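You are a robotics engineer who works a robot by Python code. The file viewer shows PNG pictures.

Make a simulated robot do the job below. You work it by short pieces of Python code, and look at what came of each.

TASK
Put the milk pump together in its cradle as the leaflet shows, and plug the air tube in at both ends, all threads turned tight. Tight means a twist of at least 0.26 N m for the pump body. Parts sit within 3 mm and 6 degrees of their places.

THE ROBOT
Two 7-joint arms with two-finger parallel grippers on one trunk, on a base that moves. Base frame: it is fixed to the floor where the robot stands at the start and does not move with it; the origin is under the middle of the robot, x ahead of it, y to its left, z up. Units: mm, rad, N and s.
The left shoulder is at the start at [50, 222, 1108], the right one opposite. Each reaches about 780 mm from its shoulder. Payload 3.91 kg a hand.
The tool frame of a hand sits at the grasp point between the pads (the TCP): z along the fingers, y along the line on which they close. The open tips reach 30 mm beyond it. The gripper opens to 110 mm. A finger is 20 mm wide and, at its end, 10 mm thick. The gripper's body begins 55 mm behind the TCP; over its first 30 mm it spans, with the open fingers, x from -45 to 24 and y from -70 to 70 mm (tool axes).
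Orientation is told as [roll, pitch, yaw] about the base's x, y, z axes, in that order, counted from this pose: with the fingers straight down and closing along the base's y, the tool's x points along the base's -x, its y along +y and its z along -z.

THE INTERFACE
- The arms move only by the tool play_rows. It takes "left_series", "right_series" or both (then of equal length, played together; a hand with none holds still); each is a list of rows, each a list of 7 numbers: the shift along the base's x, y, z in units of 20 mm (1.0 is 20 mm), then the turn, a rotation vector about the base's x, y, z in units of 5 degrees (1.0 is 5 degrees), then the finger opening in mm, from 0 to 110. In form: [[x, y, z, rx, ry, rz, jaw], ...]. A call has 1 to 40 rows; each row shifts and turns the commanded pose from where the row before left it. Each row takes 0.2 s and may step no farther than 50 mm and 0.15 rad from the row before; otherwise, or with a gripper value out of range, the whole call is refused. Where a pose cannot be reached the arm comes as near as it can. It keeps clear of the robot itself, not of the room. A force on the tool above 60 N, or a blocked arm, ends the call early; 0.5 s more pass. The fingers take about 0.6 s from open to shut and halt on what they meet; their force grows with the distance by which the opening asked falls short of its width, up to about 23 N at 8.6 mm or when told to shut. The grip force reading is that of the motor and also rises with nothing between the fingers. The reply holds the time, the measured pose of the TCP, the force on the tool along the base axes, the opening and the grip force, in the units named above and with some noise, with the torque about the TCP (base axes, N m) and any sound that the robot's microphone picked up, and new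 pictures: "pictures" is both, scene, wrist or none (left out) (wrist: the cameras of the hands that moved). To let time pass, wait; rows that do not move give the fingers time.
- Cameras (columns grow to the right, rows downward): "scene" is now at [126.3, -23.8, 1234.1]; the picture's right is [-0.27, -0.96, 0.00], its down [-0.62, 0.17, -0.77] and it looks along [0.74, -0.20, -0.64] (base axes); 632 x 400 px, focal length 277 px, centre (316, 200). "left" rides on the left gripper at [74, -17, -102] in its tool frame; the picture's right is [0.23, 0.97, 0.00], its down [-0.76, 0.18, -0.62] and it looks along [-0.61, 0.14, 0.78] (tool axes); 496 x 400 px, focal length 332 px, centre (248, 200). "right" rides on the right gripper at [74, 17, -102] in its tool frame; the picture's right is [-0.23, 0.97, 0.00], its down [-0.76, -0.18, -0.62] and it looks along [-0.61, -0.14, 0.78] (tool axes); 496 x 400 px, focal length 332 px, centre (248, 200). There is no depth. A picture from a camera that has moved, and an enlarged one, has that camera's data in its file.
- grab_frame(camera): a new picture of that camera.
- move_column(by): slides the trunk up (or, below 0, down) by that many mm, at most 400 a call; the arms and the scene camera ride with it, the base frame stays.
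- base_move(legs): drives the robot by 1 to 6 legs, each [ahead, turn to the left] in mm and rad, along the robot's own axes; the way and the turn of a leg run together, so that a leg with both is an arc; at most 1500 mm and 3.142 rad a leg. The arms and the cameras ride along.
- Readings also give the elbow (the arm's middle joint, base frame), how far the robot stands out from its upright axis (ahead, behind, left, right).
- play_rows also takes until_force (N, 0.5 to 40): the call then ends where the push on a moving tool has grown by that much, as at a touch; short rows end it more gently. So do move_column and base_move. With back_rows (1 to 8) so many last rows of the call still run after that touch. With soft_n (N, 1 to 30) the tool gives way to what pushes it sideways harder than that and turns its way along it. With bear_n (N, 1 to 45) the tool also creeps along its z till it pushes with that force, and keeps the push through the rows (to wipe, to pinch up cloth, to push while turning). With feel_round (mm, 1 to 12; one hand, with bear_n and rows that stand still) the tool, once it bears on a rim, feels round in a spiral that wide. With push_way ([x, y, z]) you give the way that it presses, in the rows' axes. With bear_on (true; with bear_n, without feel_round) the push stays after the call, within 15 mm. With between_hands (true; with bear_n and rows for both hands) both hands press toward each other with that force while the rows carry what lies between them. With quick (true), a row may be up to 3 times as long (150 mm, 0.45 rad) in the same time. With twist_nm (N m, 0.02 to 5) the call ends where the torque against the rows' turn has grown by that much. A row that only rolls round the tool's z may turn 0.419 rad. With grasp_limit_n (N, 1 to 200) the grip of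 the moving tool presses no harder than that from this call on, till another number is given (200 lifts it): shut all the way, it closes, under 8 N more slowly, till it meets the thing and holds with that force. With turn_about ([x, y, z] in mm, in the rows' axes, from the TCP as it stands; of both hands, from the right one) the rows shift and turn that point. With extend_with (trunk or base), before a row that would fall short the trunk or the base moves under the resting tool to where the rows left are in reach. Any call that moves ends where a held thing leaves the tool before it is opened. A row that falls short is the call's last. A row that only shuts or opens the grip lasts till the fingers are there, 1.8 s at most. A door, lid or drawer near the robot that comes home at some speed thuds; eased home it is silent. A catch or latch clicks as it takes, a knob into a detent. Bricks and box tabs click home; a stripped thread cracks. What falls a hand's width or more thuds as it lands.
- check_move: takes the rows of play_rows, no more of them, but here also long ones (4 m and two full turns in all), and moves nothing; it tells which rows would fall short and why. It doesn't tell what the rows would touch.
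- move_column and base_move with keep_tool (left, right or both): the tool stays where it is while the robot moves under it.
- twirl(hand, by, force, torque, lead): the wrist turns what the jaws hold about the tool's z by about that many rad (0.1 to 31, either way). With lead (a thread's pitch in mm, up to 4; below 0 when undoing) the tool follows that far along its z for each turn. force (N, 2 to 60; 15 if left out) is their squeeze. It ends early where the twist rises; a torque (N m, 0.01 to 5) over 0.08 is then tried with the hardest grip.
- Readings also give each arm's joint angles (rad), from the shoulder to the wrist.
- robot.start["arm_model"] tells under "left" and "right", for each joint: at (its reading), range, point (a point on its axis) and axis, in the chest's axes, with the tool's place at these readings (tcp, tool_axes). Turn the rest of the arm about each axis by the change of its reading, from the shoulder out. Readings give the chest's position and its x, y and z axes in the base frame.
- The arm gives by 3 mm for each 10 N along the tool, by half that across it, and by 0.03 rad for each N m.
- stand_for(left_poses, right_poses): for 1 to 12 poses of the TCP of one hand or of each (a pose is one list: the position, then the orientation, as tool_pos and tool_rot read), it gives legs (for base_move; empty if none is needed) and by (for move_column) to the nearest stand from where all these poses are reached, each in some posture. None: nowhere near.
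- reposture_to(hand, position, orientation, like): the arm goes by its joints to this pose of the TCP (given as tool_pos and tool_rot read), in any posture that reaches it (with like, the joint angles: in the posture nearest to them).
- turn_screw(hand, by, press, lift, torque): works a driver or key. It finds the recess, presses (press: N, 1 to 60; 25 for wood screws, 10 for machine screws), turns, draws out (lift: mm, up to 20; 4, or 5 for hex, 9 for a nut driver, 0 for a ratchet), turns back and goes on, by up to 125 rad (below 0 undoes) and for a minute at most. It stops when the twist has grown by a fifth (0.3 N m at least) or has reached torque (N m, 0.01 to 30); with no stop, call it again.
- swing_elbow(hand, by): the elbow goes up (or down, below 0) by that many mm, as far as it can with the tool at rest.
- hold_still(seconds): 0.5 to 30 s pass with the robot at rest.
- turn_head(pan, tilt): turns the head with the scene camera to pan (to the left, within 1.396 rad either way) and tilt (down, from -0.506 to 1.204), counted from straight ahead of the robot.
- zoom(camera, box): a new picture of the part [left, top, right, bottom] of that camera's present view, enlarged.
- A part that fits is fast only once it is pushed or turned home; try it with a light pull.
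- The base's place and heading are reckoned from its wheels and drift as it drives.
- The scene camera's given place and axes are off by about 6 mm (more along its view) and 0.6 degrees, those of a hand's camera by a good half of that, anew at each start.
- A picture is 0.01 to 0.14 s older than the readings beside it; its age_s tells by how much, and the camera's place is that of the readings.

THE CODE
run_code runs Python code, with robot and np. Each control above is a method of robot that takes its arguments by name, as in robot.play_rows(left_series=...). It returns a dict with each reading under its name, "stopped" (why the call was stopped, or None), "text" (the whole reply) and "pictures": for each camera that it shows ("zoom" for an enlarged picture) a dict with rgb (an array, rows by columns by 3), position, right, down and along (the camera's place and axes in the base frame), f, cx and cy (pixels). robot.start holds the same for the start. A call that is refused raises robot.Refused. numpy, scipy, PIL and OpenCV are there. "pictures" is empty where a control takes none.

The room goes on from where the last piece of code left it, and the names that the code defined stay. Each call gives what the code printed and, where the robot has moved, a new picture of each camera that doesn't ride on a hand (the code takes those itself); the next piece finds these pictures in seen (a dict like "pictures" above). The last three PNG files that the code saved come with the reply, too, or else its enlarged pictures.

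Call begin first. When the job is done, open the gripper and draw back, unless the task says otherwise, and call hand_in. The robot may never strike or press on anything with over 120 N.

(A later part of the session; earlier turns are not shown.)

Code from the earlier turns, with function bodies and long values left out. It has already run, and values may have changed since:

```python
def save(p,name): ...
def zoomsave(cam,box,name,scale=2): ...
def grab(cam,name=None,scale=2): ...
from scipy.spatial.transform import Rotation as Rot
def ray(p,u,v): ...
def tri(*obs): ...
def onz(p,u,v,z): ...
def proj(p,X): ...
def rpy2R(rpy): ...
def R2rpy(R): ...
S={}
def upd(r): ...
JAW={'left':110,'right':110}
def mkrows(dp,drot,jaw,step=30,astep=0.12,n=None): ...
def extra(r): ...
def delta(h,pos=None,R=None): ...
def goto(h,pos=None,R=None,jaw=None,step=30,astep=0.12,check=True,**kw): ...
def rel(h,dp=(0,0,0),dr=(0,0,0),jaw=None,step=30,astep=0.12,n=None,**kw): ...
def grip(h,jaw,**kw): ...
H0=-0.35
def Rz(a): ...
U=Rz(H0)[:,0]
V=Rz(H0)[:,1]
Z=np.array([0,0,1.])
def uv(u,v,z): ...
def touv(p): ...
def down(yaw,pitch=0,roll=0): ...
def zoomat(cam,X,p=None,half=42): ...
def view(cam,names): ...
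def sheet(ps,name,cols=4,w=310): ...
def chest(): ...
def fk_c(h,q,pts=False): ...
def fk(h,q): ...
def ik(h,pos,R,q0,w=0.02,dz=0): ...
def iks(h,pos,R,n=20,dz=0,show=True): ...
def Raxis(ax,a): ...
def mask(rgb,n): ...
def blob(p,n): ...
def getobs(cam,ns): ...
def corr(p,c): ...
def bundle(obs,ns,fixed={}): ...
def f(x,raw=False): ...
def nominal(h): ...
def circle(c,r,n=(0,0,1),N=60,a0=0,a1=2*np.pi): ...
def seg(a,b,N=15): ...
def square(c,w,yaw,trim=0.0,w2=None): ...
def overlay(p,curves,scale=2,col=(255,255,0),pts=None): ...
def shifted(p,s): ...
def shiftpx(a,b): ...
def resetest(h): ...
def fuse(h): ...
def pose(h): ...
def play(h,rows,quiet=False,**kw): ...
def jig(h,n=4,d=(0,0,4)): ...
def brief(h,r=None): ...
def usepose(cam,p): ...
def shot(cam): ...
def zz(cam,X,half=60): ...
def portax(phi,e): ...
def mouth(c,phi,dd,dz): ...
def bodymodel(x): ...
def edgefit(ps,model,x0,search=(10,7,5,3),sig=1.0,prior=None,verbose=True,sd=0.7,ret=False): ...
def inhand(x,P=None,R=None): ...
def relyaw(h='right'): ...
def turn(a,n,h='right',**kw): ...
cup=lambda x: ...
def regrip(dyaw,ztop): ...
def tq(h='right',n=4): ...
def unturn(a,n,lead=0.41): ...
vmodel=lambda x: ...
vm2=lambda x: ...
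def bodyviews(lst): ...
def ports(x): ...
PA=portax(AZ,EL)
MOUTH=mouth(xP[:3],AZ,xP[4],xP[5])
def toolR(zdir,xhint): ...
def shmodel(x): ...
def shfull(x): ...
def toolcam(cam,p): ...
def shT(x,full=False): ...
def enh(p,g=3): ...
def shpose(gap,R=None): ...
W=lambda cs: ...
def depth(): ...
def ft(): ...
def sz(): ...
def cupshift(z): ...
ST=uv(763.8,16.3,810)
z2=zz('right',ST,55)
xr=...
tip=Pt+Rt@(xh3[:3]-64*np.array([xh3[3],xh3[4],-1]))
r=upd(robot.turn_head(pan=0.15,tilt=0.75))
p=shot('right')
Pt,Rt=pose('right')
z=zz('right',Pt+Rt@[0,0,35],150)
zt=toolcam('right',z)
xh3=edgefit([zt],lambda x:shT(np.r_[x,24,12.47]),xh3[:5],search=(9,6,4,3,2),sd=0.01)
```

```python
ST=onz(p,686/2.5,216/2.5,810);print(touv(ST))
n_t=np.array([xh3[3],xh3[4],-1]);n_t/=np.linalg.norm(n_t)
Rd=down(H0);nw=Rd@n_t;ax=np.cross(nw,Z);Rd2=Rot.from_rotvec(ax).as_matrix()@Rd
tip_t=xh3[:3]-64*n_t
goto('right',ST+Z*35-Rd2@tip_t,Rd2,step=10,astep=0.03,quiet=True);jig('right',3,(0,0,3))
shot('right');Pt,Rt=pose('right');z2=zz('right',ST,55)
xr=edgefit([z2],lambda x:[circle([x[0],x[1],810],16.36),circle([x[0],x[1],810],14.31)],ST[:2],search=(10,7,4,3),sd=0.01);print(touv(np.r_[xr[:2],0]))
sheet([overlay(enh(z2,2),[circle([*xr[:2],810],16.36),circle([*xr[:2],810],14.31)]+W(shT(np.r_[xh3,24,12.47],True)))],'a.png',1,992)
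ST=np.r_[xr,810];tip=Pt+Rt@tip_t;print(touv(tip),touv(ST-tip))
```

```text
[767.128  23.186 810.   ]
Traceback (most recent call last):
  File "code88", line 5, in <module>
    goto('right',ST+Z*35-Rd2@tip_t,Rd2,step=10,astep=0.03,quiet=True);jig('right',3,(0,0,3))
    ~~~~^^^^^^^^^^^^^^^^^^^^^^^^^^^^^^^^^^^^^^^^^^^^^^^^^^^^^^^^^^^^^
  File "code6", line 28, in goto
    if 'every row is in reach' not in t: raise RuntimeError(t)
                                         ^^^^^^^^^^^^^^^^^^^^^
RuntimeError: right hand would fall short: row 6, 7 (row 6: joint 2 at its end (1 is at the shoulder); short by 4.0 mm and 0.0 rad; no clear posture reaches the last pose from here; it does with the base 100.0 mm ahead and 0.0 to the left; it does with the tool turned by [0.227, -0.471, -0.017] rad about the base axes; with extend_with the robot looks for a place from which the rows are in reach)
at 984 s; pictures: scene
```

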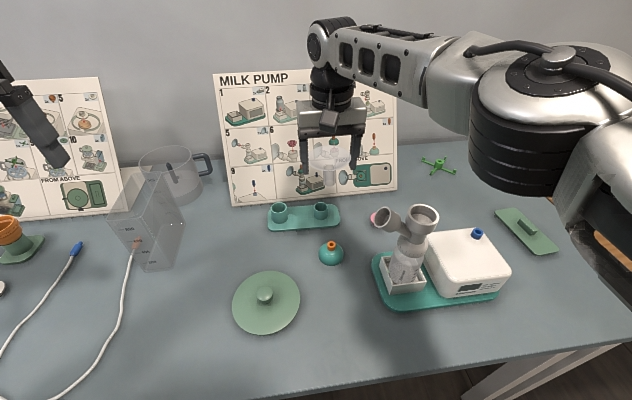

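```python
goto('right',uv(700,-40,1070),down(H0),step=10,quiet=True)
A=-PA
def Rside(roll):
    z=Rot.from_rotvec(A*roll).as_matrix()@(U-A*(U@A));z/=np.linalg.norm(z);return np.stack([A,np.cross(z,A),z],1)
for roll in(-0.6,-0.3,0,0.3,0.6):
    R=Rside(roll);print('roll',roll,'z',touv(R[:,2]))
    for dd in(10,50): s=iks('left',MOUTH+PA*dd-R[:,2]*15,R,n=12)
print('handover')
for az in(-1.2,-0.8,-0.4):
    zd=uv(np.cos(az),np.sin(az),0);R=toolR(zd,-Z);print(az);iks('left',uv(600,130,1040),R,n=12)
print(S['left_joint angles'])
```

```text
roll -0.6 z [ 0.825  0.33  -0.459]
   [ 1.945 -0.395 -2.059  1.615 -1.785  1.889  0.254] margin 0.01 elbow [ 516.577  122.34  1223.263]
   [ 1.954 -0.399 -2.064  1.615  1.366 -1.88  -2.886] margin 0.00 elbow [ 515.041  121.653 1225.129]
   [ 2.094 -0.326 -2.06   1.778 -1.687  1.831  0.302] margin 0.08 elbow [ 513.902  142.875 1264.003]
   [ 2.095 -0.326 -2.06   1.778  1.454 -1.831 -2.839] margin 0.08 elbow [ 513.849  142.827 1264.018]
roll -0.3 z [ 0.955  0.162 -0.249]
   [ 0.264 -0.348 -1.077  1.755 -1.31  -1.767  1.868] margin 0.05 elbow [356.383 187.139 872.207]
   [ 0.245 -0.357 -1.066  1.755  1.814  1.747 -1.279] margin 0.04 elbow [350.924 186.317 871.851]
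   [ 1.874 -0.401 -2.124  1.761 -2.079  2.007  0.337] margin 0.00 elbow [ 521.416  119.551 1203.771]
   [ 1.874 -0.401 -2.124  1.761  1.062 -2.007 -2.804] margin 0.00 elbow [ 521.427  119.546 1203.722]
   [ 0.227 -0.322 -1.049  1.919 -1.342 -1.756  1.734] margin 0.08 elbow [350.53  196.691 866.604]
   [ 0.211 -0.331 -1.042  1.919  1.787  1.738 -1.411] margin 0.07 elbow [345.761 195.841 866.435]
   [ 2.068 -0.38  -2.139  1.919 -1.928  1.92   0.437] margin 0.02 elbow [ 508.227  129.948 1253.428]
   [ 2.083 -0.389 -2.145  1.919  1.226 -1.905 -2.699] margin 0.01 elbow [ 505.037  128.58  1256.257]
roll 0 z [ 1.    -0.021 -0.017]
   [ 0.192 -0.171 -1.136  1.845 -1.398 -1.506  1.969] margin 0.23 elbow [355.418 239.358 850.826]
   [ 0.169 -0.182 -1.12   1.845  1.725  1.48  -1.177] margin 0.22 elbow [348.385 238.508 850.188]
   [ 0.151 -0.131 -1.103  2.012 -1.393 -1.483  1.85 ] margin 0.27 elbow [348.897 254.172 845.987]
   [ 0.13  -0.141 -1.09   2.012  1.735  1.459 -1.295] margin 0.26 elbow [342.403 253.172 845.561]
roll 0.3 z [ 0.955 -0.202  0.217]
   [ 0.185  0.016 -1.17   1.877 -1.51  -1.274  2.146] margin 0.42 elbow [371.103 292.016 842.708]
   [ 0.144 -0.002 -1.135  1.877  1.599  1.227 -0.998] margin 0.40 elbow [358.578 290.638 840.764]
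   [ 0.133  0.074 -1.121  2.045 -1.482 -1.229  2.043] margin 0.47 elbow [362.89  313.118 839.723]
   [ 0.098  0.056 -1.093  2.045  1.637  1.189 -1.102] margin 0.46 elbow [351.884 311.428 838.242]
roll 0.6 z [ 0.825 -0.365  0.431]
   [ 0.286  0.203 -1.25   1.848 -1.647 -1.157  2.4  ] margin 0.60 elbow [413.53  336.292 852.495]
   [ 0.159  0.153 -1.122  1.848  1.385  1.02  -0.721] margin 0.55 elbow [377.3   333.299 842.329]
   [ 0.225  0.283 -1.181  2.014 -1.62  -1.092  2.325] margin 0.50 elbow [404.798 364.132 852.185]
   [ 0.105  0.227 -1.064  2.014  1.433  0.959 -0.802] margin 0.50 elbow [369.605 359.249 842.783]
   [-0.497 -0.401 -0.491  2.02   2.862 -0.344 -2.638] margin 0.00 elbow [169.708 239.789 888.104]
handover
-1.2
   [ 0.942  1.397 -1.351  2.453  2.035  0.252 -0.828] margin 0.06 elbow [ 461.434  581.612 1095.923]
   [ 0.085  1.185 -0.397  2.453 -2.537  0.127 -2.653] margin 0.06 elbow [ 426.414  575.096 1016.842]
   [-0.076  0.261  0.128  2.453 -1.871  1.017  2.574] margin 0.06 elbow [338.173 400.088 846.494]
   [ 0.049  1.149 -0.348  2.453  0.808 -0.154  0.27 ] margin 0.06 elbow [ 421.846  572.213 1006.906]
   [ 0.132  1.222 -0.458  2.453  0.294 -0.109  0.815] margin 0.06 elbow [ 431.242  577.635 1027.44 ]
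-0.8
-0.4
[2.435, 1.482, -1.927, 1.988, 1.861, -1.997, 0.869]
at 989 s; pictures: scene
```

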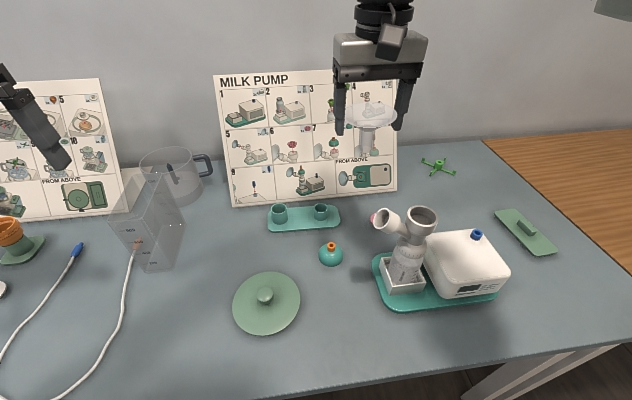

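```python
goto('right',uv(640,-200,1080),down(H0-0.2),step=10,quiet=True)
r=upd(robot.base_move(legs=[[0,0.3]]));print(r['stopped'],S['robot x, y, heading']);extra(r);resetest('left');resetest('right')
r=upd(robot.turn_head(pan=0.0,tilt=0.75))
goto('right',uv(720,0,1070),down(H0),step=12,quiet=True)
goto('right',uv(760,20,950),down(H0),step=12,quiet=True);jig('right',2,(0,0,3))
p=shot('right');Pt,Rt=pose('right');z=zz('right',Pt+Rt@[0,0,35],150)
zt=toolcam('right',z);xh3=edgefit([zt],lambda x:shT(np.r_[x,24,12.47]),xh3[:5],search=(9,6,4,3,2),sd=0.01)
sheet([overlay(p,[circle(ST,16.3)]+W(shT(np.r_[xh3,24,12.47],True)))],'a.png',1,1240);brief('right')
```

```text
None [232.7, 50.5, -0.36]
fit [-1.949  1.356  3.414  0.011  0.053] median res px 0.21 n 135 shifts [ 0. -0.]
right uvz [760.   20.  949.6] rot [ 0.004  0.005 -0.35 ] F [ 1.1 -1.2 -0.5] T [0.04 0.01 0.01] gap 81.0 grip 4.9 stop None
at 1008 s; pictures: scene, a.png
```

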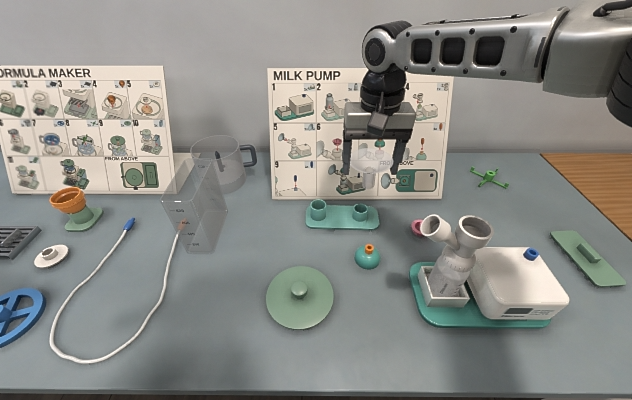

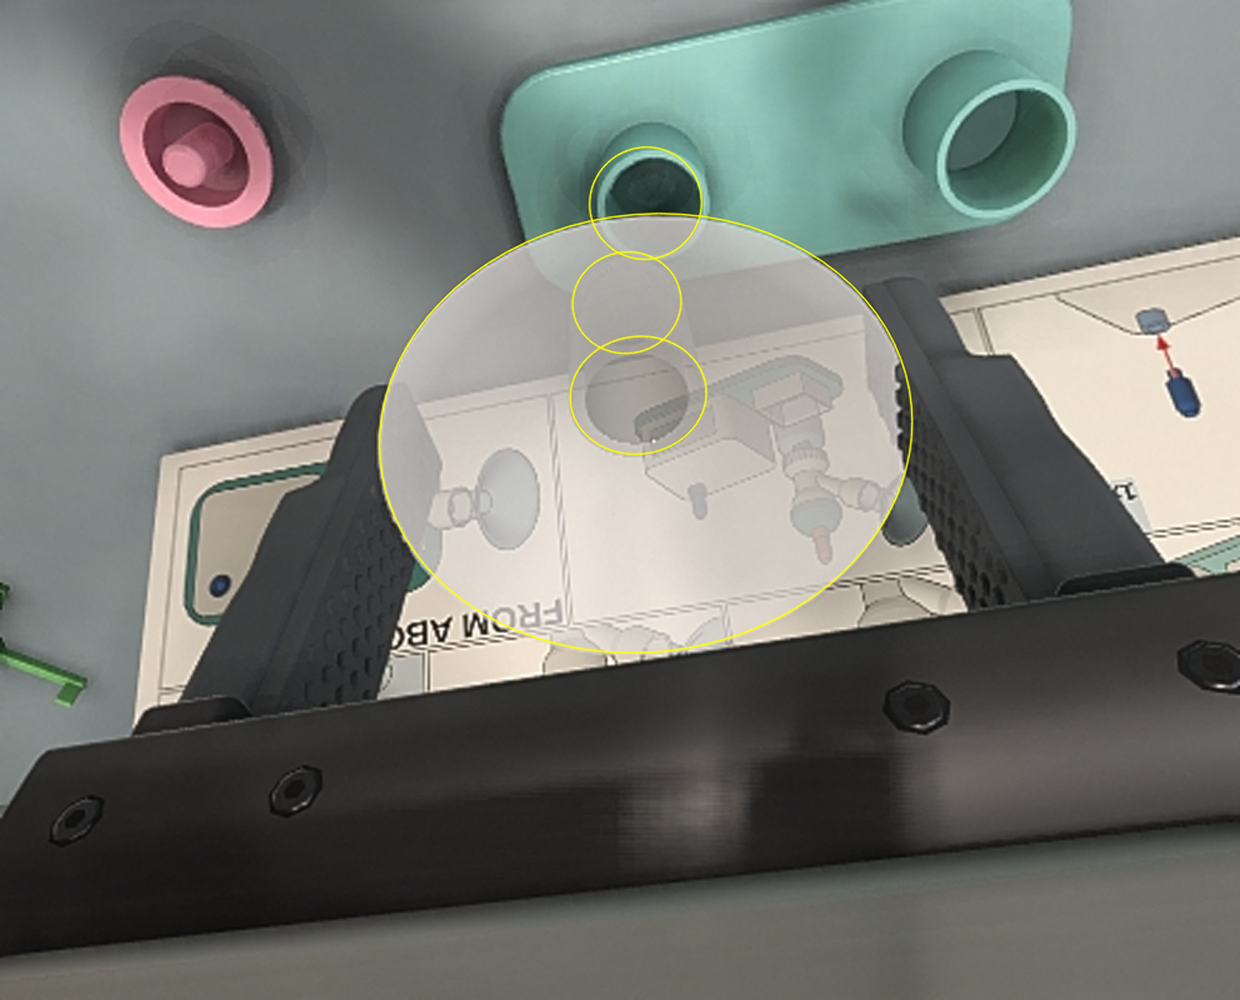

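```python
ST=onz(p,654/2.5,205/2.5,810);print(touv(ST))
n_t=np.array([xh3[3],xh3[4],-1]);n_t/=np.linalg.norm(n_t)
Rd=down(H0);nw=Rd@n_t;ax=np.cross(nw,Z);Rd2=Rot.from_rotvec(ax).as_matrix()@Rd
tip_t=xh3[:3]-64*n_t
goto('right',ST+Z*25-Rd2@tip_t,Rd2,step=10,astep=0.03,quiet=True);jig('right',3,(0,0,3))
shot('right');Pt,Rt=pose('right');z2=zz('right',ST,55)
xr=edgefit([z2],lambda x:[circle([x[0],x[1],810],16.36),circle([x[0],x[1],810],14.31)],ST[:2],search=(10,7,4,3),sd=0.01);print(touv(np.r_[xr[:2],0]))
sheet([overlay(enh(z2,2),[circle([*xr[:2],810],16.36),circle([*xr[:2],810],14.31)]+W(shT(np.r_[xh3,24,12.47],True)))],'a.png',1,992)
ST=np.r_[xr,810];tip=Pt+Rt@tip_t;print(touv(tip),touv(ST-tip))
```

```text
[767.531  25.61  810.   ]
fit [ 730.593 -239.927] median res px 0.18 n 74 shifts [-0. -0.]
[768.57   25.138   0.   ]
[768.173  24.967 834.827] [  0.397   0.17  -24.827]
at 1016 s; pictures: scene, a.png
```

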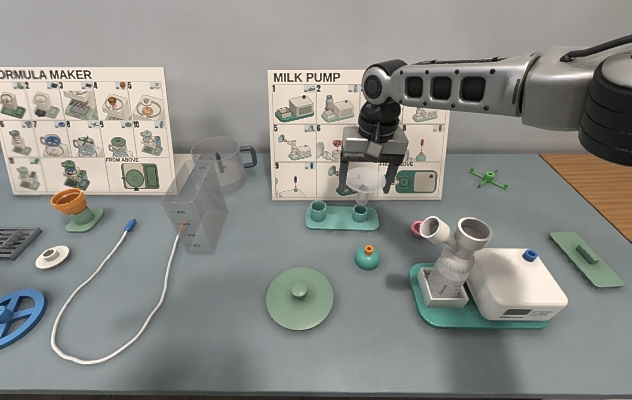

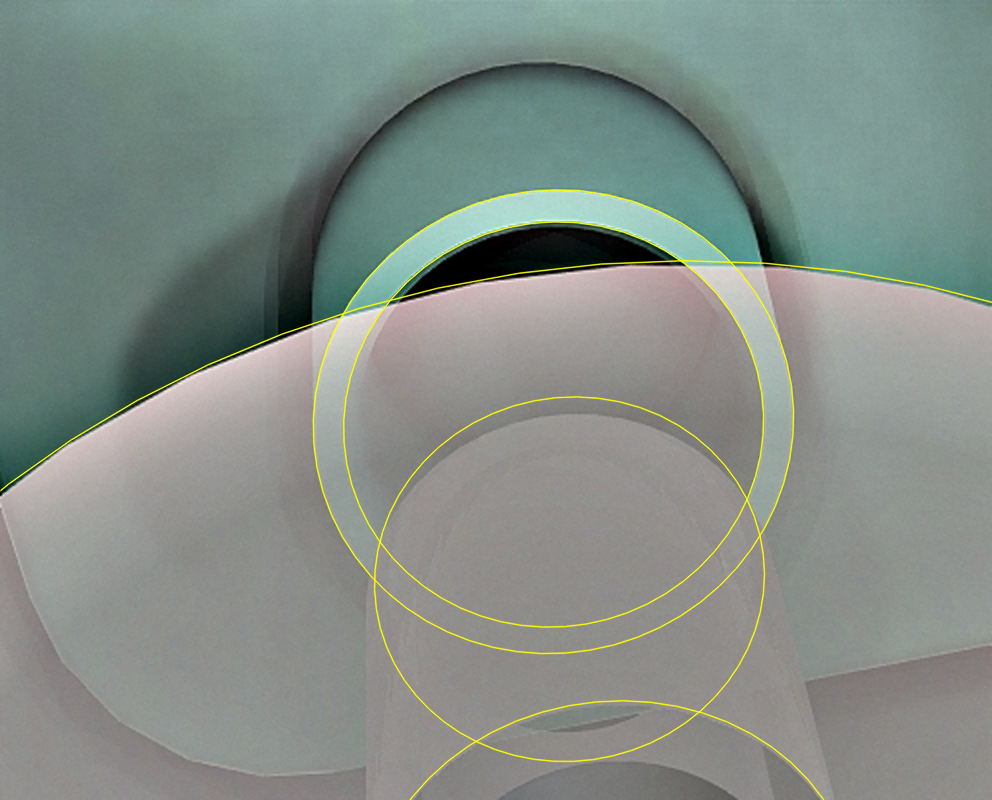

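```python
rel('right',np.r_[(ST-tip)[:2],0],quiet=True)
r=rel('right',(0,0,-53),step=2.5,until_force=2.5);assert r['stopped']
Yt=pose('right')[1][:,1]
for g in (85,89,93,97,101):
    rel('right',-Yt*2,jaw=g,n=2,quiet=True);brief('right')
ps=shot('scene');u0,v0=proj(ps,ST+V*25+Z*10);BOX=[int(u0-53),int(v0-33),int(u0+53),int(v0+33)]
ref=sz();sheet([ref],'a.png',1,1264)
p=shot('right');sheet([p],'b.png',1,992)
```

```text
>> right joints allow a turn about the tool's z of: [2.443, -3.665] | stopped in row 22 (right hand): the force on the tool changed by as much as was asked; the commanded pose now lies on the row's line, as far along as the tool got
right uvz [767.2  24.8 854.6] rot [ 0.052  0.006 -0.348] F [-0.2  0.1 -0.2] T [ 0.04 -0.01  0.  ] gap 81.1 grip 4.4 stop stopped in row 22 (right hand): the force on the tool changed by as much as was asked; the commanded pose now lies on the row's line, as far along as the tool got
right uvz [766.6  22.5 853.8] rot [ 0.053  0.008 -0.351] F [-0.2  0.7  1.1] T [ 0.04  0.   -0.01] gap 87.2 grip 0.1 stop None
right uvz [766.8  20.1 853.6] rot [ 0.056  0.007 -0.35 ] F [0.2 0.8 0.2] T [ 0.03 -0.01  0.  ] gap 89.1 grip 0.3 stop None
right uvz [766.9  18.1 853.6] rot [ 0.056  0.007 -0.35 ] F [-0.2  0.   0.3] T [0.03 0.   0.02] gap 93.2 grip 0.1 stop None
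right uvz [766.9  16.4 853.5] rot [ 0.056  0.007 -0.35 ] F [-0.1  0.5  0.8] T [ 0.04 -0.01  0.05] gap 97.2 grip 0.1 stop None
right uvz [767.   14.6 853.2] rot [ 0.056  0.007 -0.35 ] F [0.3 0.7 0. ] T [ 0.   -0.05  0.  ] gap 101.3 grip 0.0 stop None
at 1029 s; pictures: scene, a.png, b.png
```

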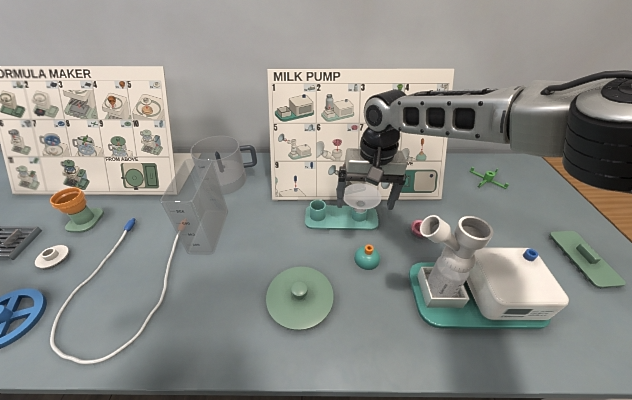

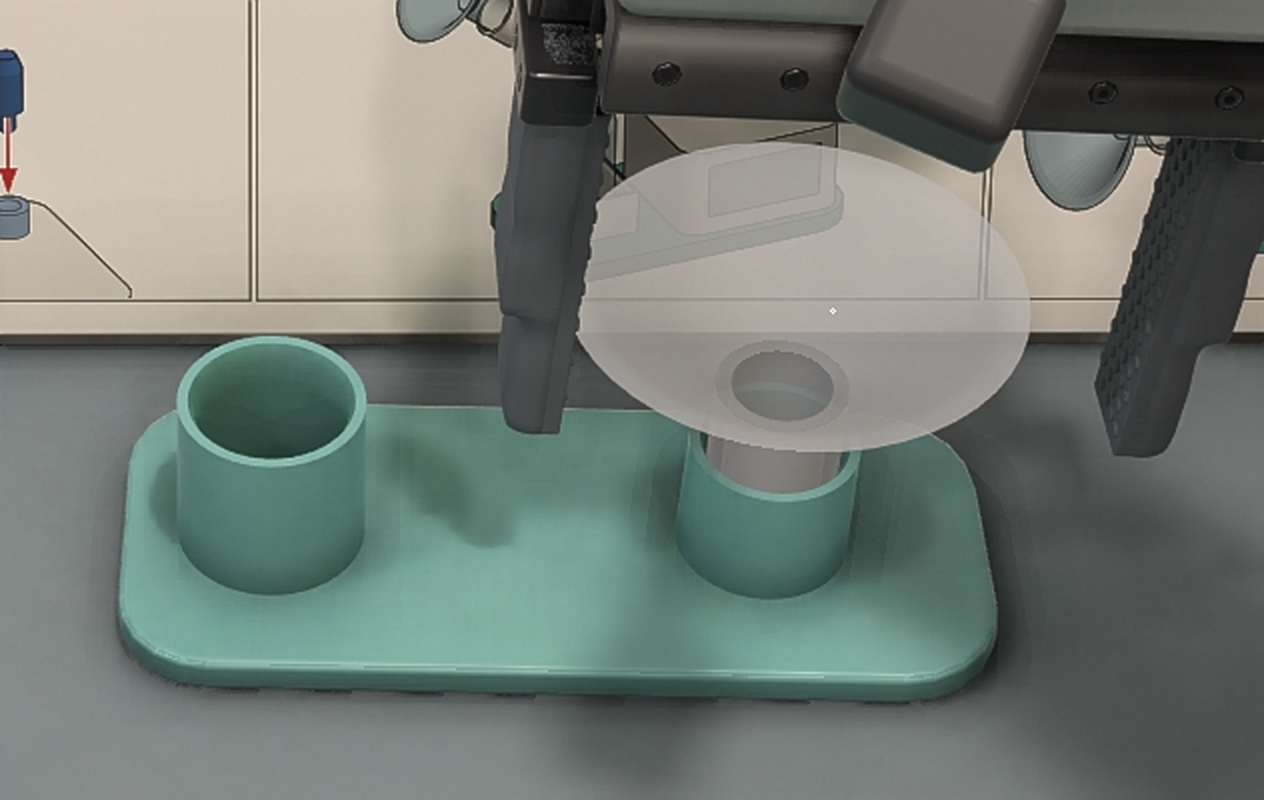

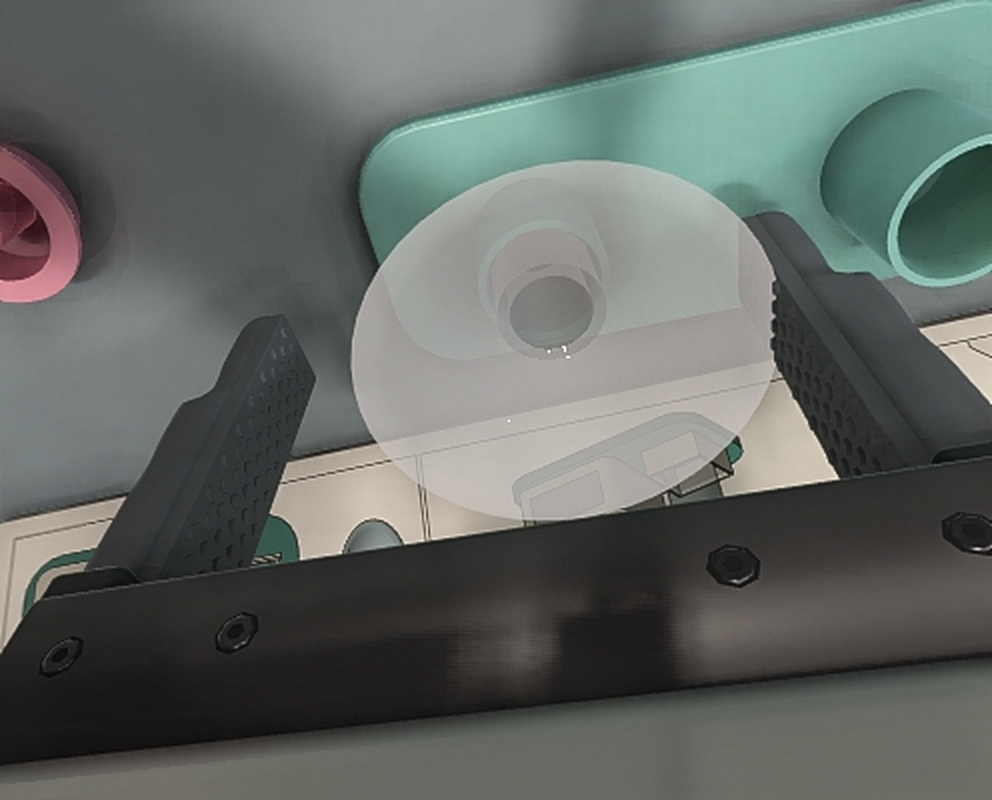

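```python
def standshift(z): return shiftpx(ref['rgb'][160:350,55:200],z['rgb'][160:350,55:200])/z['f']*550
def inh():
    global xh3
    Pt,Rt=pose('right');z=robot.zoom(camera='right',box=[130,40,430,282])['pictures']['zoom']
    xh3=edgefit([toolcam('right',z)],lambda x:shT(np.r_[x,24,12.47]),xh3[:5],search=(9,6,4,3,2),sd=0.01,verbose=False);return xh3
xh3[1]+=10;print(inh())
for i in range(5):
    rel('right',(0,0,-1),quiet=True);print('down',S['right_contact_force'],S['right_wrist_torque'],standshift(sz()).round(1),inh())
    if S['right_contact_force'][2]>6: break
for i in range(5):
    rel('right',V*1.0,quiet=True);print('side',touv(np.array(S['right_contact_force'])).round(1),standshift(sz()).round(1),inh())
    if np.linalg.norm(S['right_contact_force'])>14: break
sheet([sz()],'a.png',1,1264)
```

```text
[-2.075 11.392  2.795  0.009  0.066]
down [0.2, 0.6, 1.0] [0.04, -0.02, 0.0] [0. 0.] [-2.04  11.476  2.249  0.008  0.079]
down [0.1, 1.6, 1.5] [0.1, -0.02, 0.01] [0.7 0.1] [-2.183 11.622  1.27   0.001  0.102]
down [0.6, 0.1, 2.2] [0.11, -0.04, 0.06] [2.7 0.1] [-2.2   11.72   0.192  0.001  0.129]
down [0.3, 0.6, 2.0] [0.13, -0.04, -0.01] [2.8 0.1] [-2.187 11.744  0.131  0.001  0.131]
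down [0.1, 1.3, 5.9] [0.31, -0.12, 0.0] [2.8 0.2] [-2.227 11.867  0.001 -0.001  0.136]
side [-0.5  0.7  5.1] [2.7 0.1] [-2.183 11.721 -0.174 -0.004  0.138]
side [ 0.6 -1.6  6.9] [2.7 0.1] [-2.189 11.539 -0.277 -0.006  0.14 ]
side [-0.2 -1.8  5.9] [1.8 0.2] [-2.226 11.492 -0.279 -0.005  0.141]
side [-0.4 -1.9  6.4] [1.8 0.2] [-2.223 11.504 -0.333 -0.005  0.143]
side [ 0.8 -2.1  5.9] [0.2 0.2] [-2.222 11.519 -0.334 -0.005  0.143]
at 1033 s; pictures: scene, a.png
```

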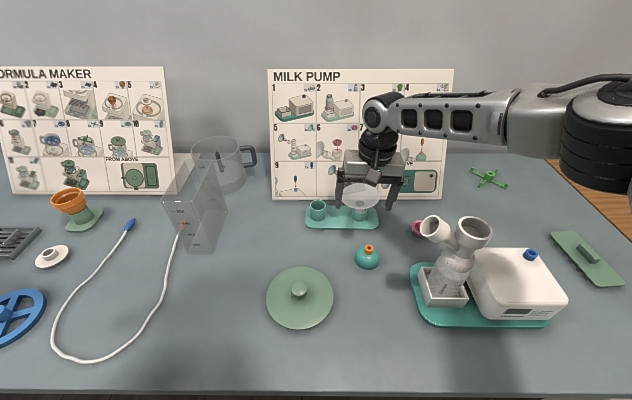

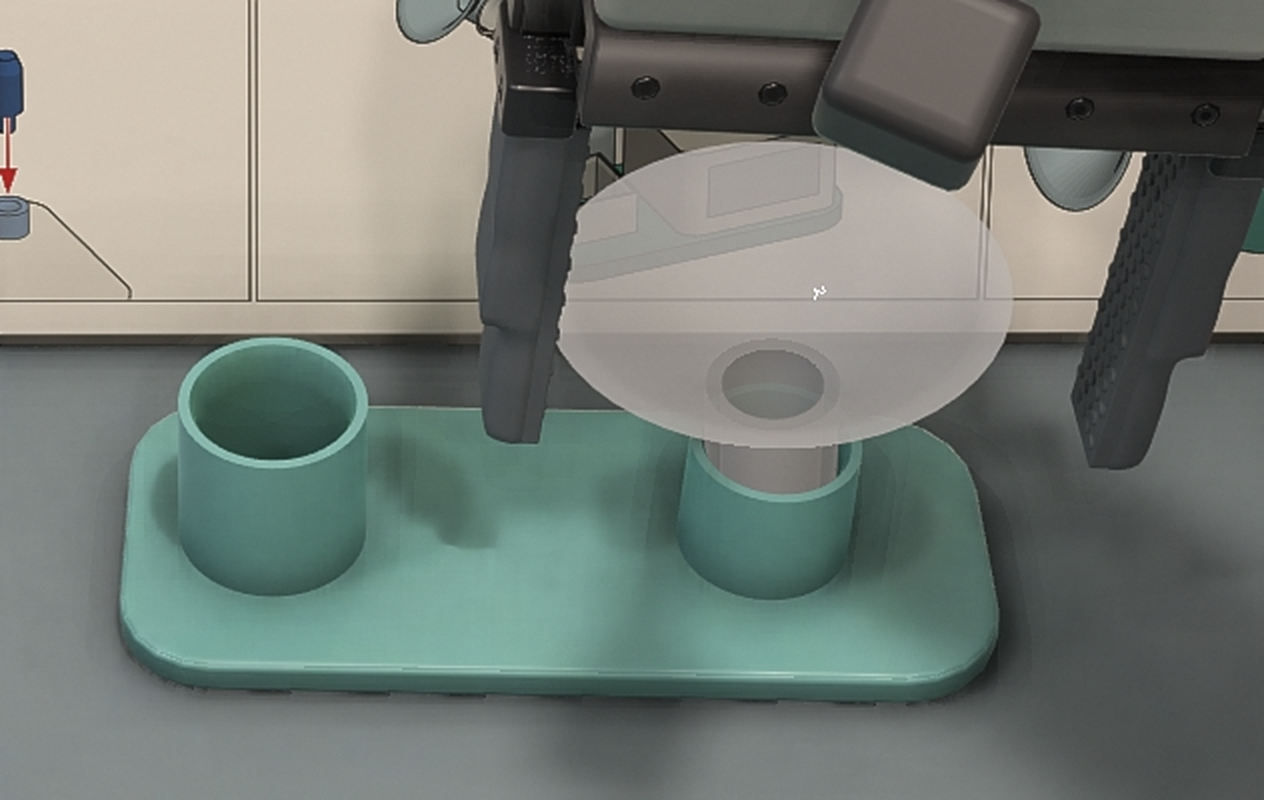

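```python
def edge():
    x=inh();n=np.array([x[3],x[4],-1]);n/=np.linalg.norm(n);e=np.array([0,1.,0]);e=e-n*(n@e);e/=np.linalg.norm(e);E=x[:3]+42*e
    return 'edge depth %.2f at z %.1f, lean %.3f'%(E[1]-S['right_finger_gap']/2,E[2],np.arctan(x[4]))
print(edge())
for i in range(6):
    Pt,Rt=pose('right');hinge=Rt@[-2,52,5.8]
    t=robot.check_move(right_series=mkrows(V*0.5,Rt[:,0]*0.06,101,n=2),turn_about=[float(a) for a in hinge])['text'] if False else ''
    rel('right',V*0.5,Rt[:,0]*0.06,n=2,quiet=True,turn_about=[float(a) for a in hinge])
    xh3[4]=np.tan(np.arctan(xh3[4])+0.0)
    print(touv(np.array(S['right_contact_force'])).round(1),S['right_wrist_torque'],S['right_tool_rot'],standshift(sz()).round(1),edge())
    if np.linalg.norm(S['right_contact_force'])>14: break
sheet([sz()],'a.png',1,1264)
p=shot('right');Pt,Rt=pose('right');sheet([overlay(toolcam('right',p),shT(np.r_[xh3,24,12.47]))],'b.png',1,992)
```

```text
edge depth 2.60 at z 5.6, lean 0.142
[-0.2 -1.6  6.4] [0.29, -0.11, 0.01] [0.002, 0.0, -0.347] [0.1 0.2] edge depth 2.54 at z 5.5, lean 0.084
[-0.  -0.8  3.3] [0.21, -0.07, 0.01] [-0.06, 0.006, -0.35] [-1.2  0.2] edge depth 2.56 at z 5.4, lean 0.018
[ 0.4 -1.1  4.9] [0.25, -0.08, 0.0] [-0.119, 0.007, -0.354] [-1.2  0.2] edge depth 2.54 at z 5.3, lean -0.040
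[-0.1 -1.2  5.8] [0.22, -0.08, 0.03] [-0.177, 0.003, -0.349] [-1.2  0.2] edge depth 2.58 at z 5.1, lean -0.097
[-0.4 -0.8  5.8] [0.25, -0.09, 0.0] [-0.242, 0.01, -0.351] [-2.2  1.7] edge depth 2.09 at z 7.4, lean -0.093
[ 1.4 -0.7  4.8] [0.21, -0.1, -0.04] [-0.3, 0.005, -0.346] [-2.8  1.5] edge depth 2.00 at z 6.4, lean -0.147
at 1038 s; pictures: scene, a.png, b.png
```

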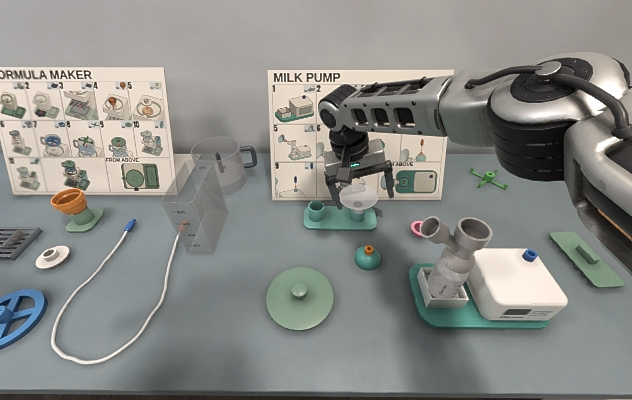

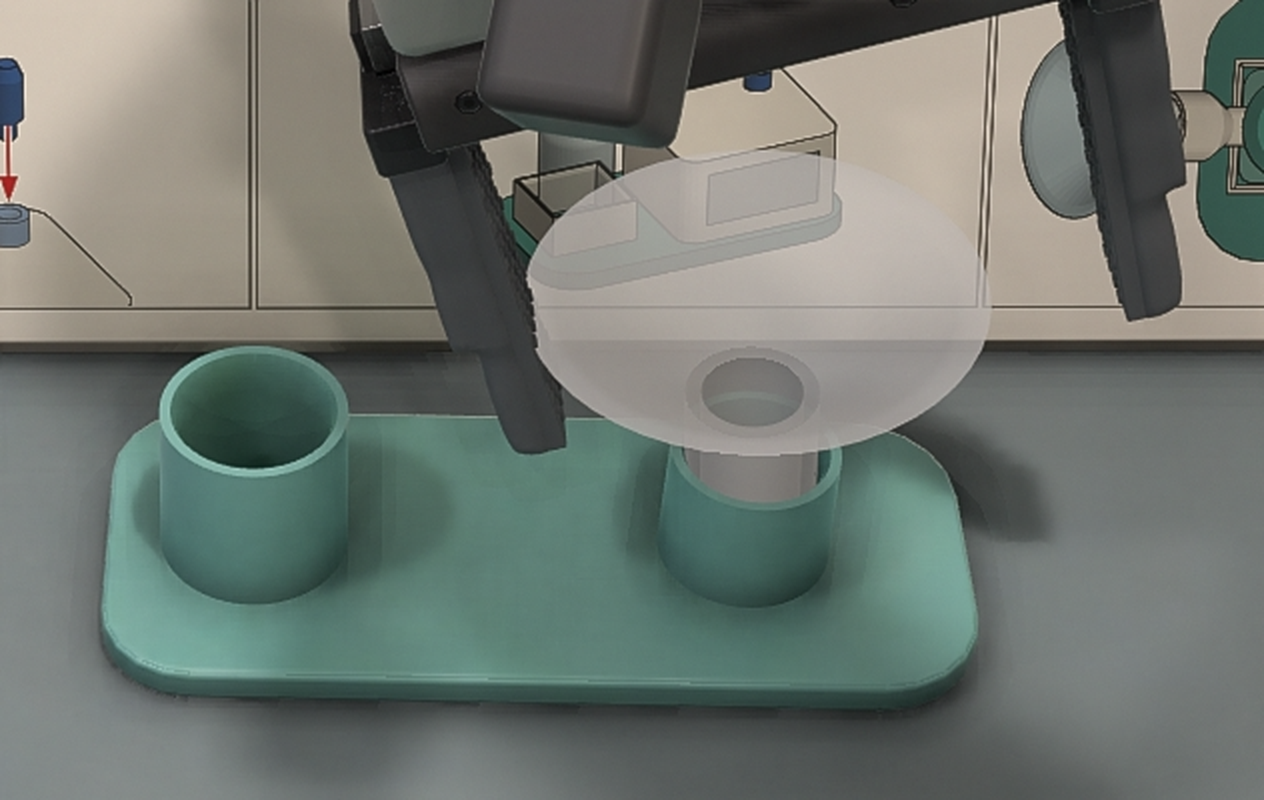

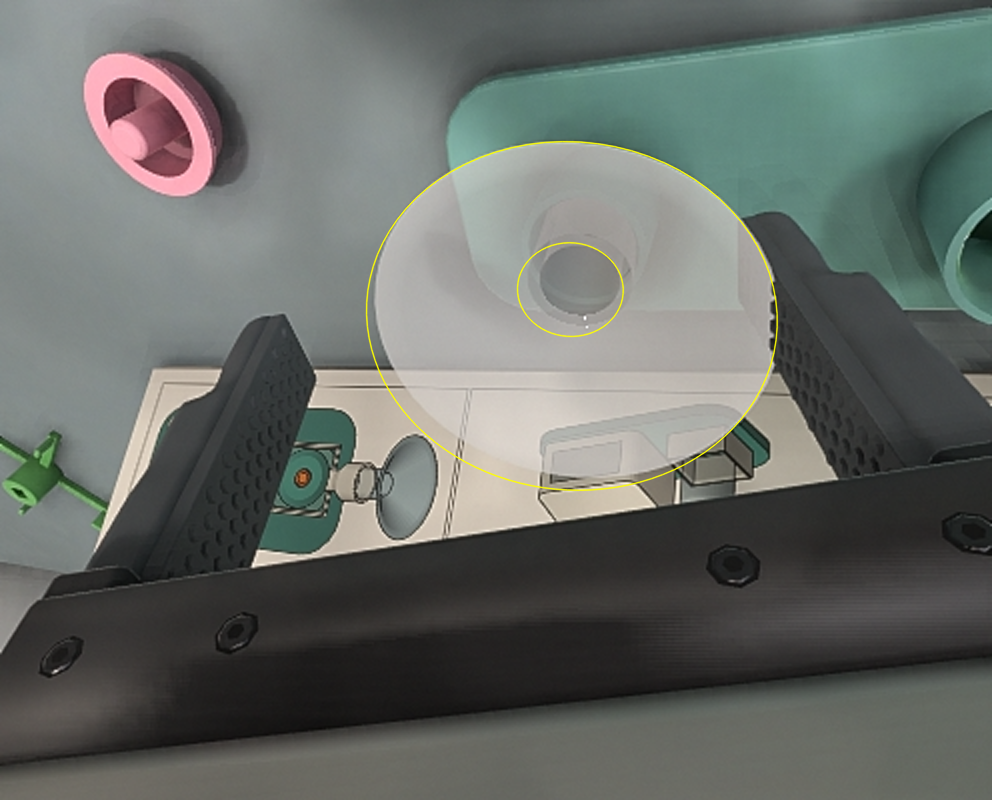

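```python
for i in range(5):
    Pt,Rt=pose('right');hinge=Rt@[-2,52,5.8]
    rel('right',-V*1.2+Z*0.7,-Rt[:,0]*0.06,n=2,quiet=True,turn_about=[float(a) for a in hinge])
brief('right');xh3=np.array([-2.2,11.5,3.5,0,0.05]);print(edge(),xh3)
Yt=pose('right')[1][:,1]
for g in (97,93,89,85): rel('right',Yt*2,jaw=g,n=2,quiet=True)
rel('right',Yt*2,jaw=81,n=2,quiet=True)
grip('right',0,grasp_limit_n=4);xh3[1]-=10;print(edge(),xh3,standshift(sz()))
r=rel('right',(0,0,34),step=2,until_force=3)
rel('right',(0,0,40),step=8,quiet=True);print(edge(),xh3)
sheet([sz()],'a.png',1,1264)
RR=toolR(V,Z);RL=toolR(-V,Z);PR=uv(600,60,1090)
print('right');iks('right',PR,RR,n=12);print('left');iks('left',PR+V*63,RL,n=12);print(S['right_joint angles'],S['left_joint angles'])
```

```text
right uvz [767.9  17.  854. ] rot [-0.008  0.009 -0.353] F [-0.5  0.   0.6] T [0.   0.04 0.01] gap 101.4 grip 0.5 stop None
edge depth 2.53 at z 5.5, lean 0.052 [-1.957 11.284  3.343  0.002  0.052]
  >> right joints allow a turn about the tool's z of: [2.443, -3.665]
right uvz [767.1  26.1 854.6] rot [-0.004  0.011 -0.351] F [0.2 0.1 0.3] T [ 0.03 -0.03  0.  ] gap 81.3 grip 4.2 stop None
edge depth 2.53 at z 5.6, lean 0.065 [-1.922  1.272  2.855  0.009  0.065] [2.547 1.258]
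  >> right joints allow a turn about the tool's z of: [2.443, -3.665]
right uvz [767.1  26.  888.5] rot [-0.005  0.011 -0.351] F [ 0.1 -0.7  0.2] T [ 0.01  0.01 -0.03] gap 81.3 grip 4.8 stop None
edge depth 2.55 at z 5.6, lean 0.066 [-1.921  1.286  2.842  0.009  0.066]
right
   [ 0.737  0.827 -0.638  1.976 -0.805  0.857 -1.019] margin 0.54 elbow [ 399.444 -308.174  983.475]
   [ 1.341  1.048 -1.425  1.976 -0.12   0.66  -1.577] margin 0.54 elbow [ 407.839 -345.387 1093.66 ]
   [ 1.055  0.998 -1.07   1.976 -0.415  0.703 -1.329] margin 0.54 elbow [ 403.785 -337.917 1049.925]
left
   [ 1.069  0.817 -1.093  1.992 -0.654  0.541 -1.133] margin 0.52 elbow [ 448.076  551.624 1032.342]
   [ 0.815  0.676 -0.76   1.992 -1.024  0.722 -0.861] margin 0.52 elbow [438.632 522.321 973.844]
[1.744, 0.208, -1.979, 0.986, 1.929, -1.374, 0.698] [2.433, 1.475, -1.913, 1.979, 1.868, -2.005, 0.869]
at 1059 s; pictures: scene, a.png
```

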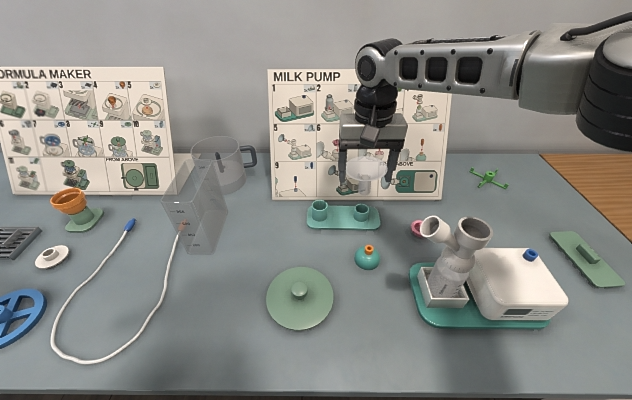

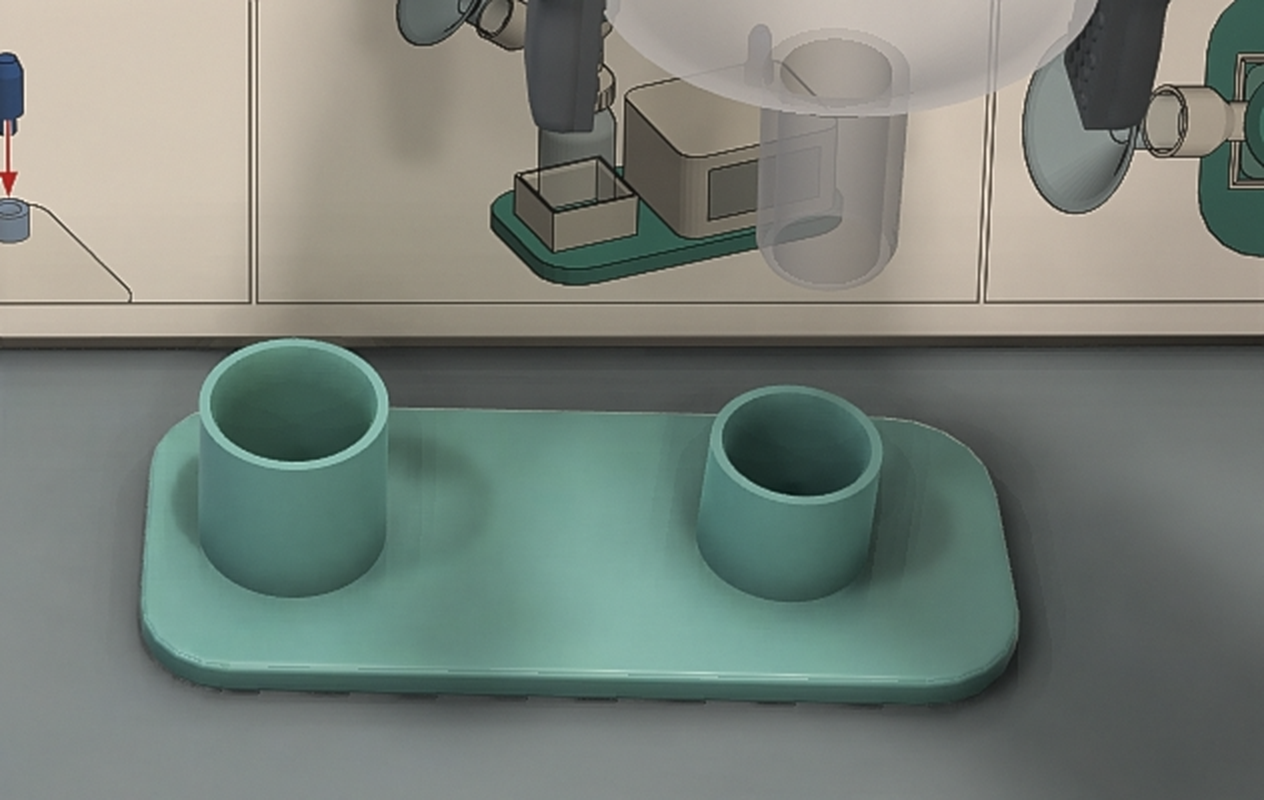

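```python
goto('right',uv(700,20,1080),down(H0-0.5),step=12,astep=0.07,quiet=True)
goto('right',uv(600,20,1090),down(H0-1.57),step=12,astep=0.07,quiet=True)
goto('right',uv(600,40,1090),toolR(V-Z,Z),step=12,astep=0.06);print(S['right_joint angles'])
goto('right',PR,RR,step=12,astep=0.06);print(S['right_joint angles'],touv(np.array(S['right_elbow'])))
print(edge(),xh3)
goto('left',uv(600,400,1090),down(H0+1.57),quiet=True)
goto('left',uv(600,330,1090),toolR(-V-Z,Z),jaw=45);print(S['left_joint angles'])
goto('left',PR+V*140,RL);print(S['left_joint angles'],touv(np.array(S['left_elbow'])))
p=shot('left');sheet([p],'a.png',1,992)
```

```text
>> right joints allow a turn about the tool's z of: [0.873, -5.585]
right uvz [ 599.9   39.9 1089.5] rot [ 0.001  0.782 -1.917] F [ 0.  -0.8  0.1] T [-0.04  0.   -0.01] gap 81.7 grip 4.4 stop None
[2.075, 0.915, -1.876, 1.939, 2.407, -0.944, 2.36]
  >> right joints allow a turn about the tool's z of: [1.222, -5.411]
right uvz [ 600.3   60.  1089.8] rot [-2.571  1.569  1.794] F [ 0.1  0.1 -0.5] T [-0.01  0.   -0.01] gap 81.7 grip 4.5 stop None
[1.145, 1.023, -1.192, 1.969, 2.836, -0.693, 1.714] [ 406.855 -341.175 1065.7  ]
edge depth 2.38 at z 5.5, lean 0.066 [-1.818  1.321  2.741  0.008  0.066]
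  >> left joints allow a turn about the tool's z of: [5.236, -0.873]
left uvz [ 600.1  330.  1090.2] rot [-0.009  0.784  1.214] F [-0.4 -0.5 -0.4] T [ 0.    0.02 -0.04] gap 44.9 grip 0.1 stop None
[2.061, 1.227, -1.847, 1.883, 2.416, -1.225, 2.15]
  >> left joints allow a turn about the tool's z of: [5.411, -1.222]
left uvz [ 599.7  200.3 1089.9] rot [ 2.425  1.566 -2.634] F [ 0.2 -0.4  0. ] T [-0.02  0.02  0.01] gap 44.9 grip 0.1 stop None
[1.161, 1.075, -1.21, 1.995, 2.88, -0.682, 1.688] [ 404.425  600.163 1069.8  ]
at 1083 s; pictures: scene, a.png
```

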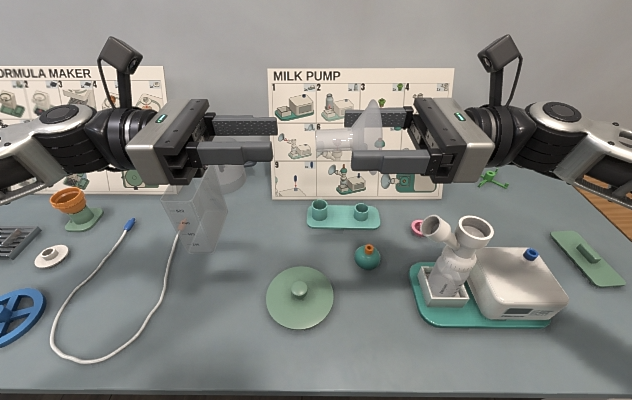

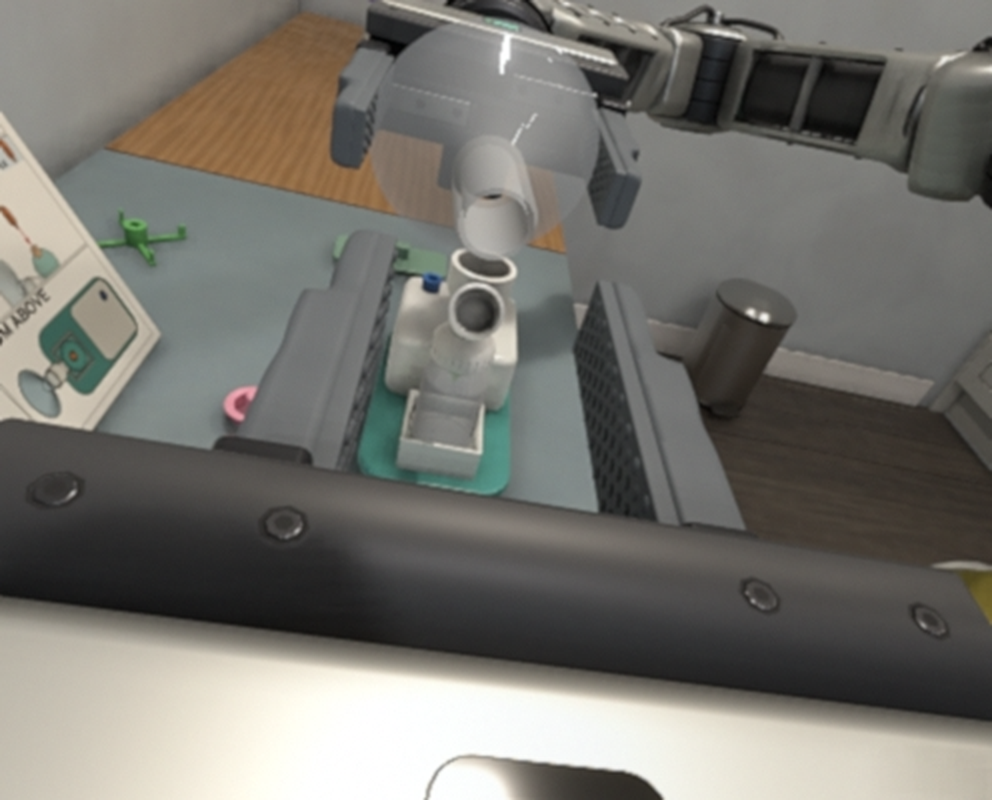

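```python
for h in('left','right'):
    r=upd(robot.swing_elbow(hand=h,by=-70));extra(r);resetest(h);print(S[h+'_joint angles'])
jig('right',3,(0,0,3));inh()
Pt,Rt=pose('right');n_t=np.array([xh3[3],xh3[4],-1]);n_t/=np.linalg.norm(n_t);nw=Rt@n_t;rimw=Pt+Rt@xh3[:3]
RL=toolR(nw,Z);PL=rimw-nw*(24+5+30)
goto('left',PL-nw*45,RL,step=10,quiet=True);jig('left',3,(0,0,3))
r=goto('left',PL,RL,step=4,until_force=2);assert not r['stopped']
shot('scene');zs=zz('scene',PL+nw*30,60);sheet([zs],'a.png',1,1264)
p=shot('right');sheet([p],'b.png',1,992)
p=shot('left');sheet([p],'c.png',1,992)
```

```text
[0.731, 0.901, -0.661, 1.995, 2.416, -0.826, 2.058]
[0.798, 0.881, -0.733, 1.969, 2.436, -0.819, 2.042]
  >> left joints allow a turn about the tool's z of: [5.411, -1.222]
left uvz [ 598.2  120.4 1086.9] rot [ 2.655  1.562 -2.339] F [ 0.3  0.4 -0.1] T [0.   0.02 0.02] gap 44.9 grip 0.0 stop None
at 1103 s; pictures: scene, a.png, b.png, c.png
```

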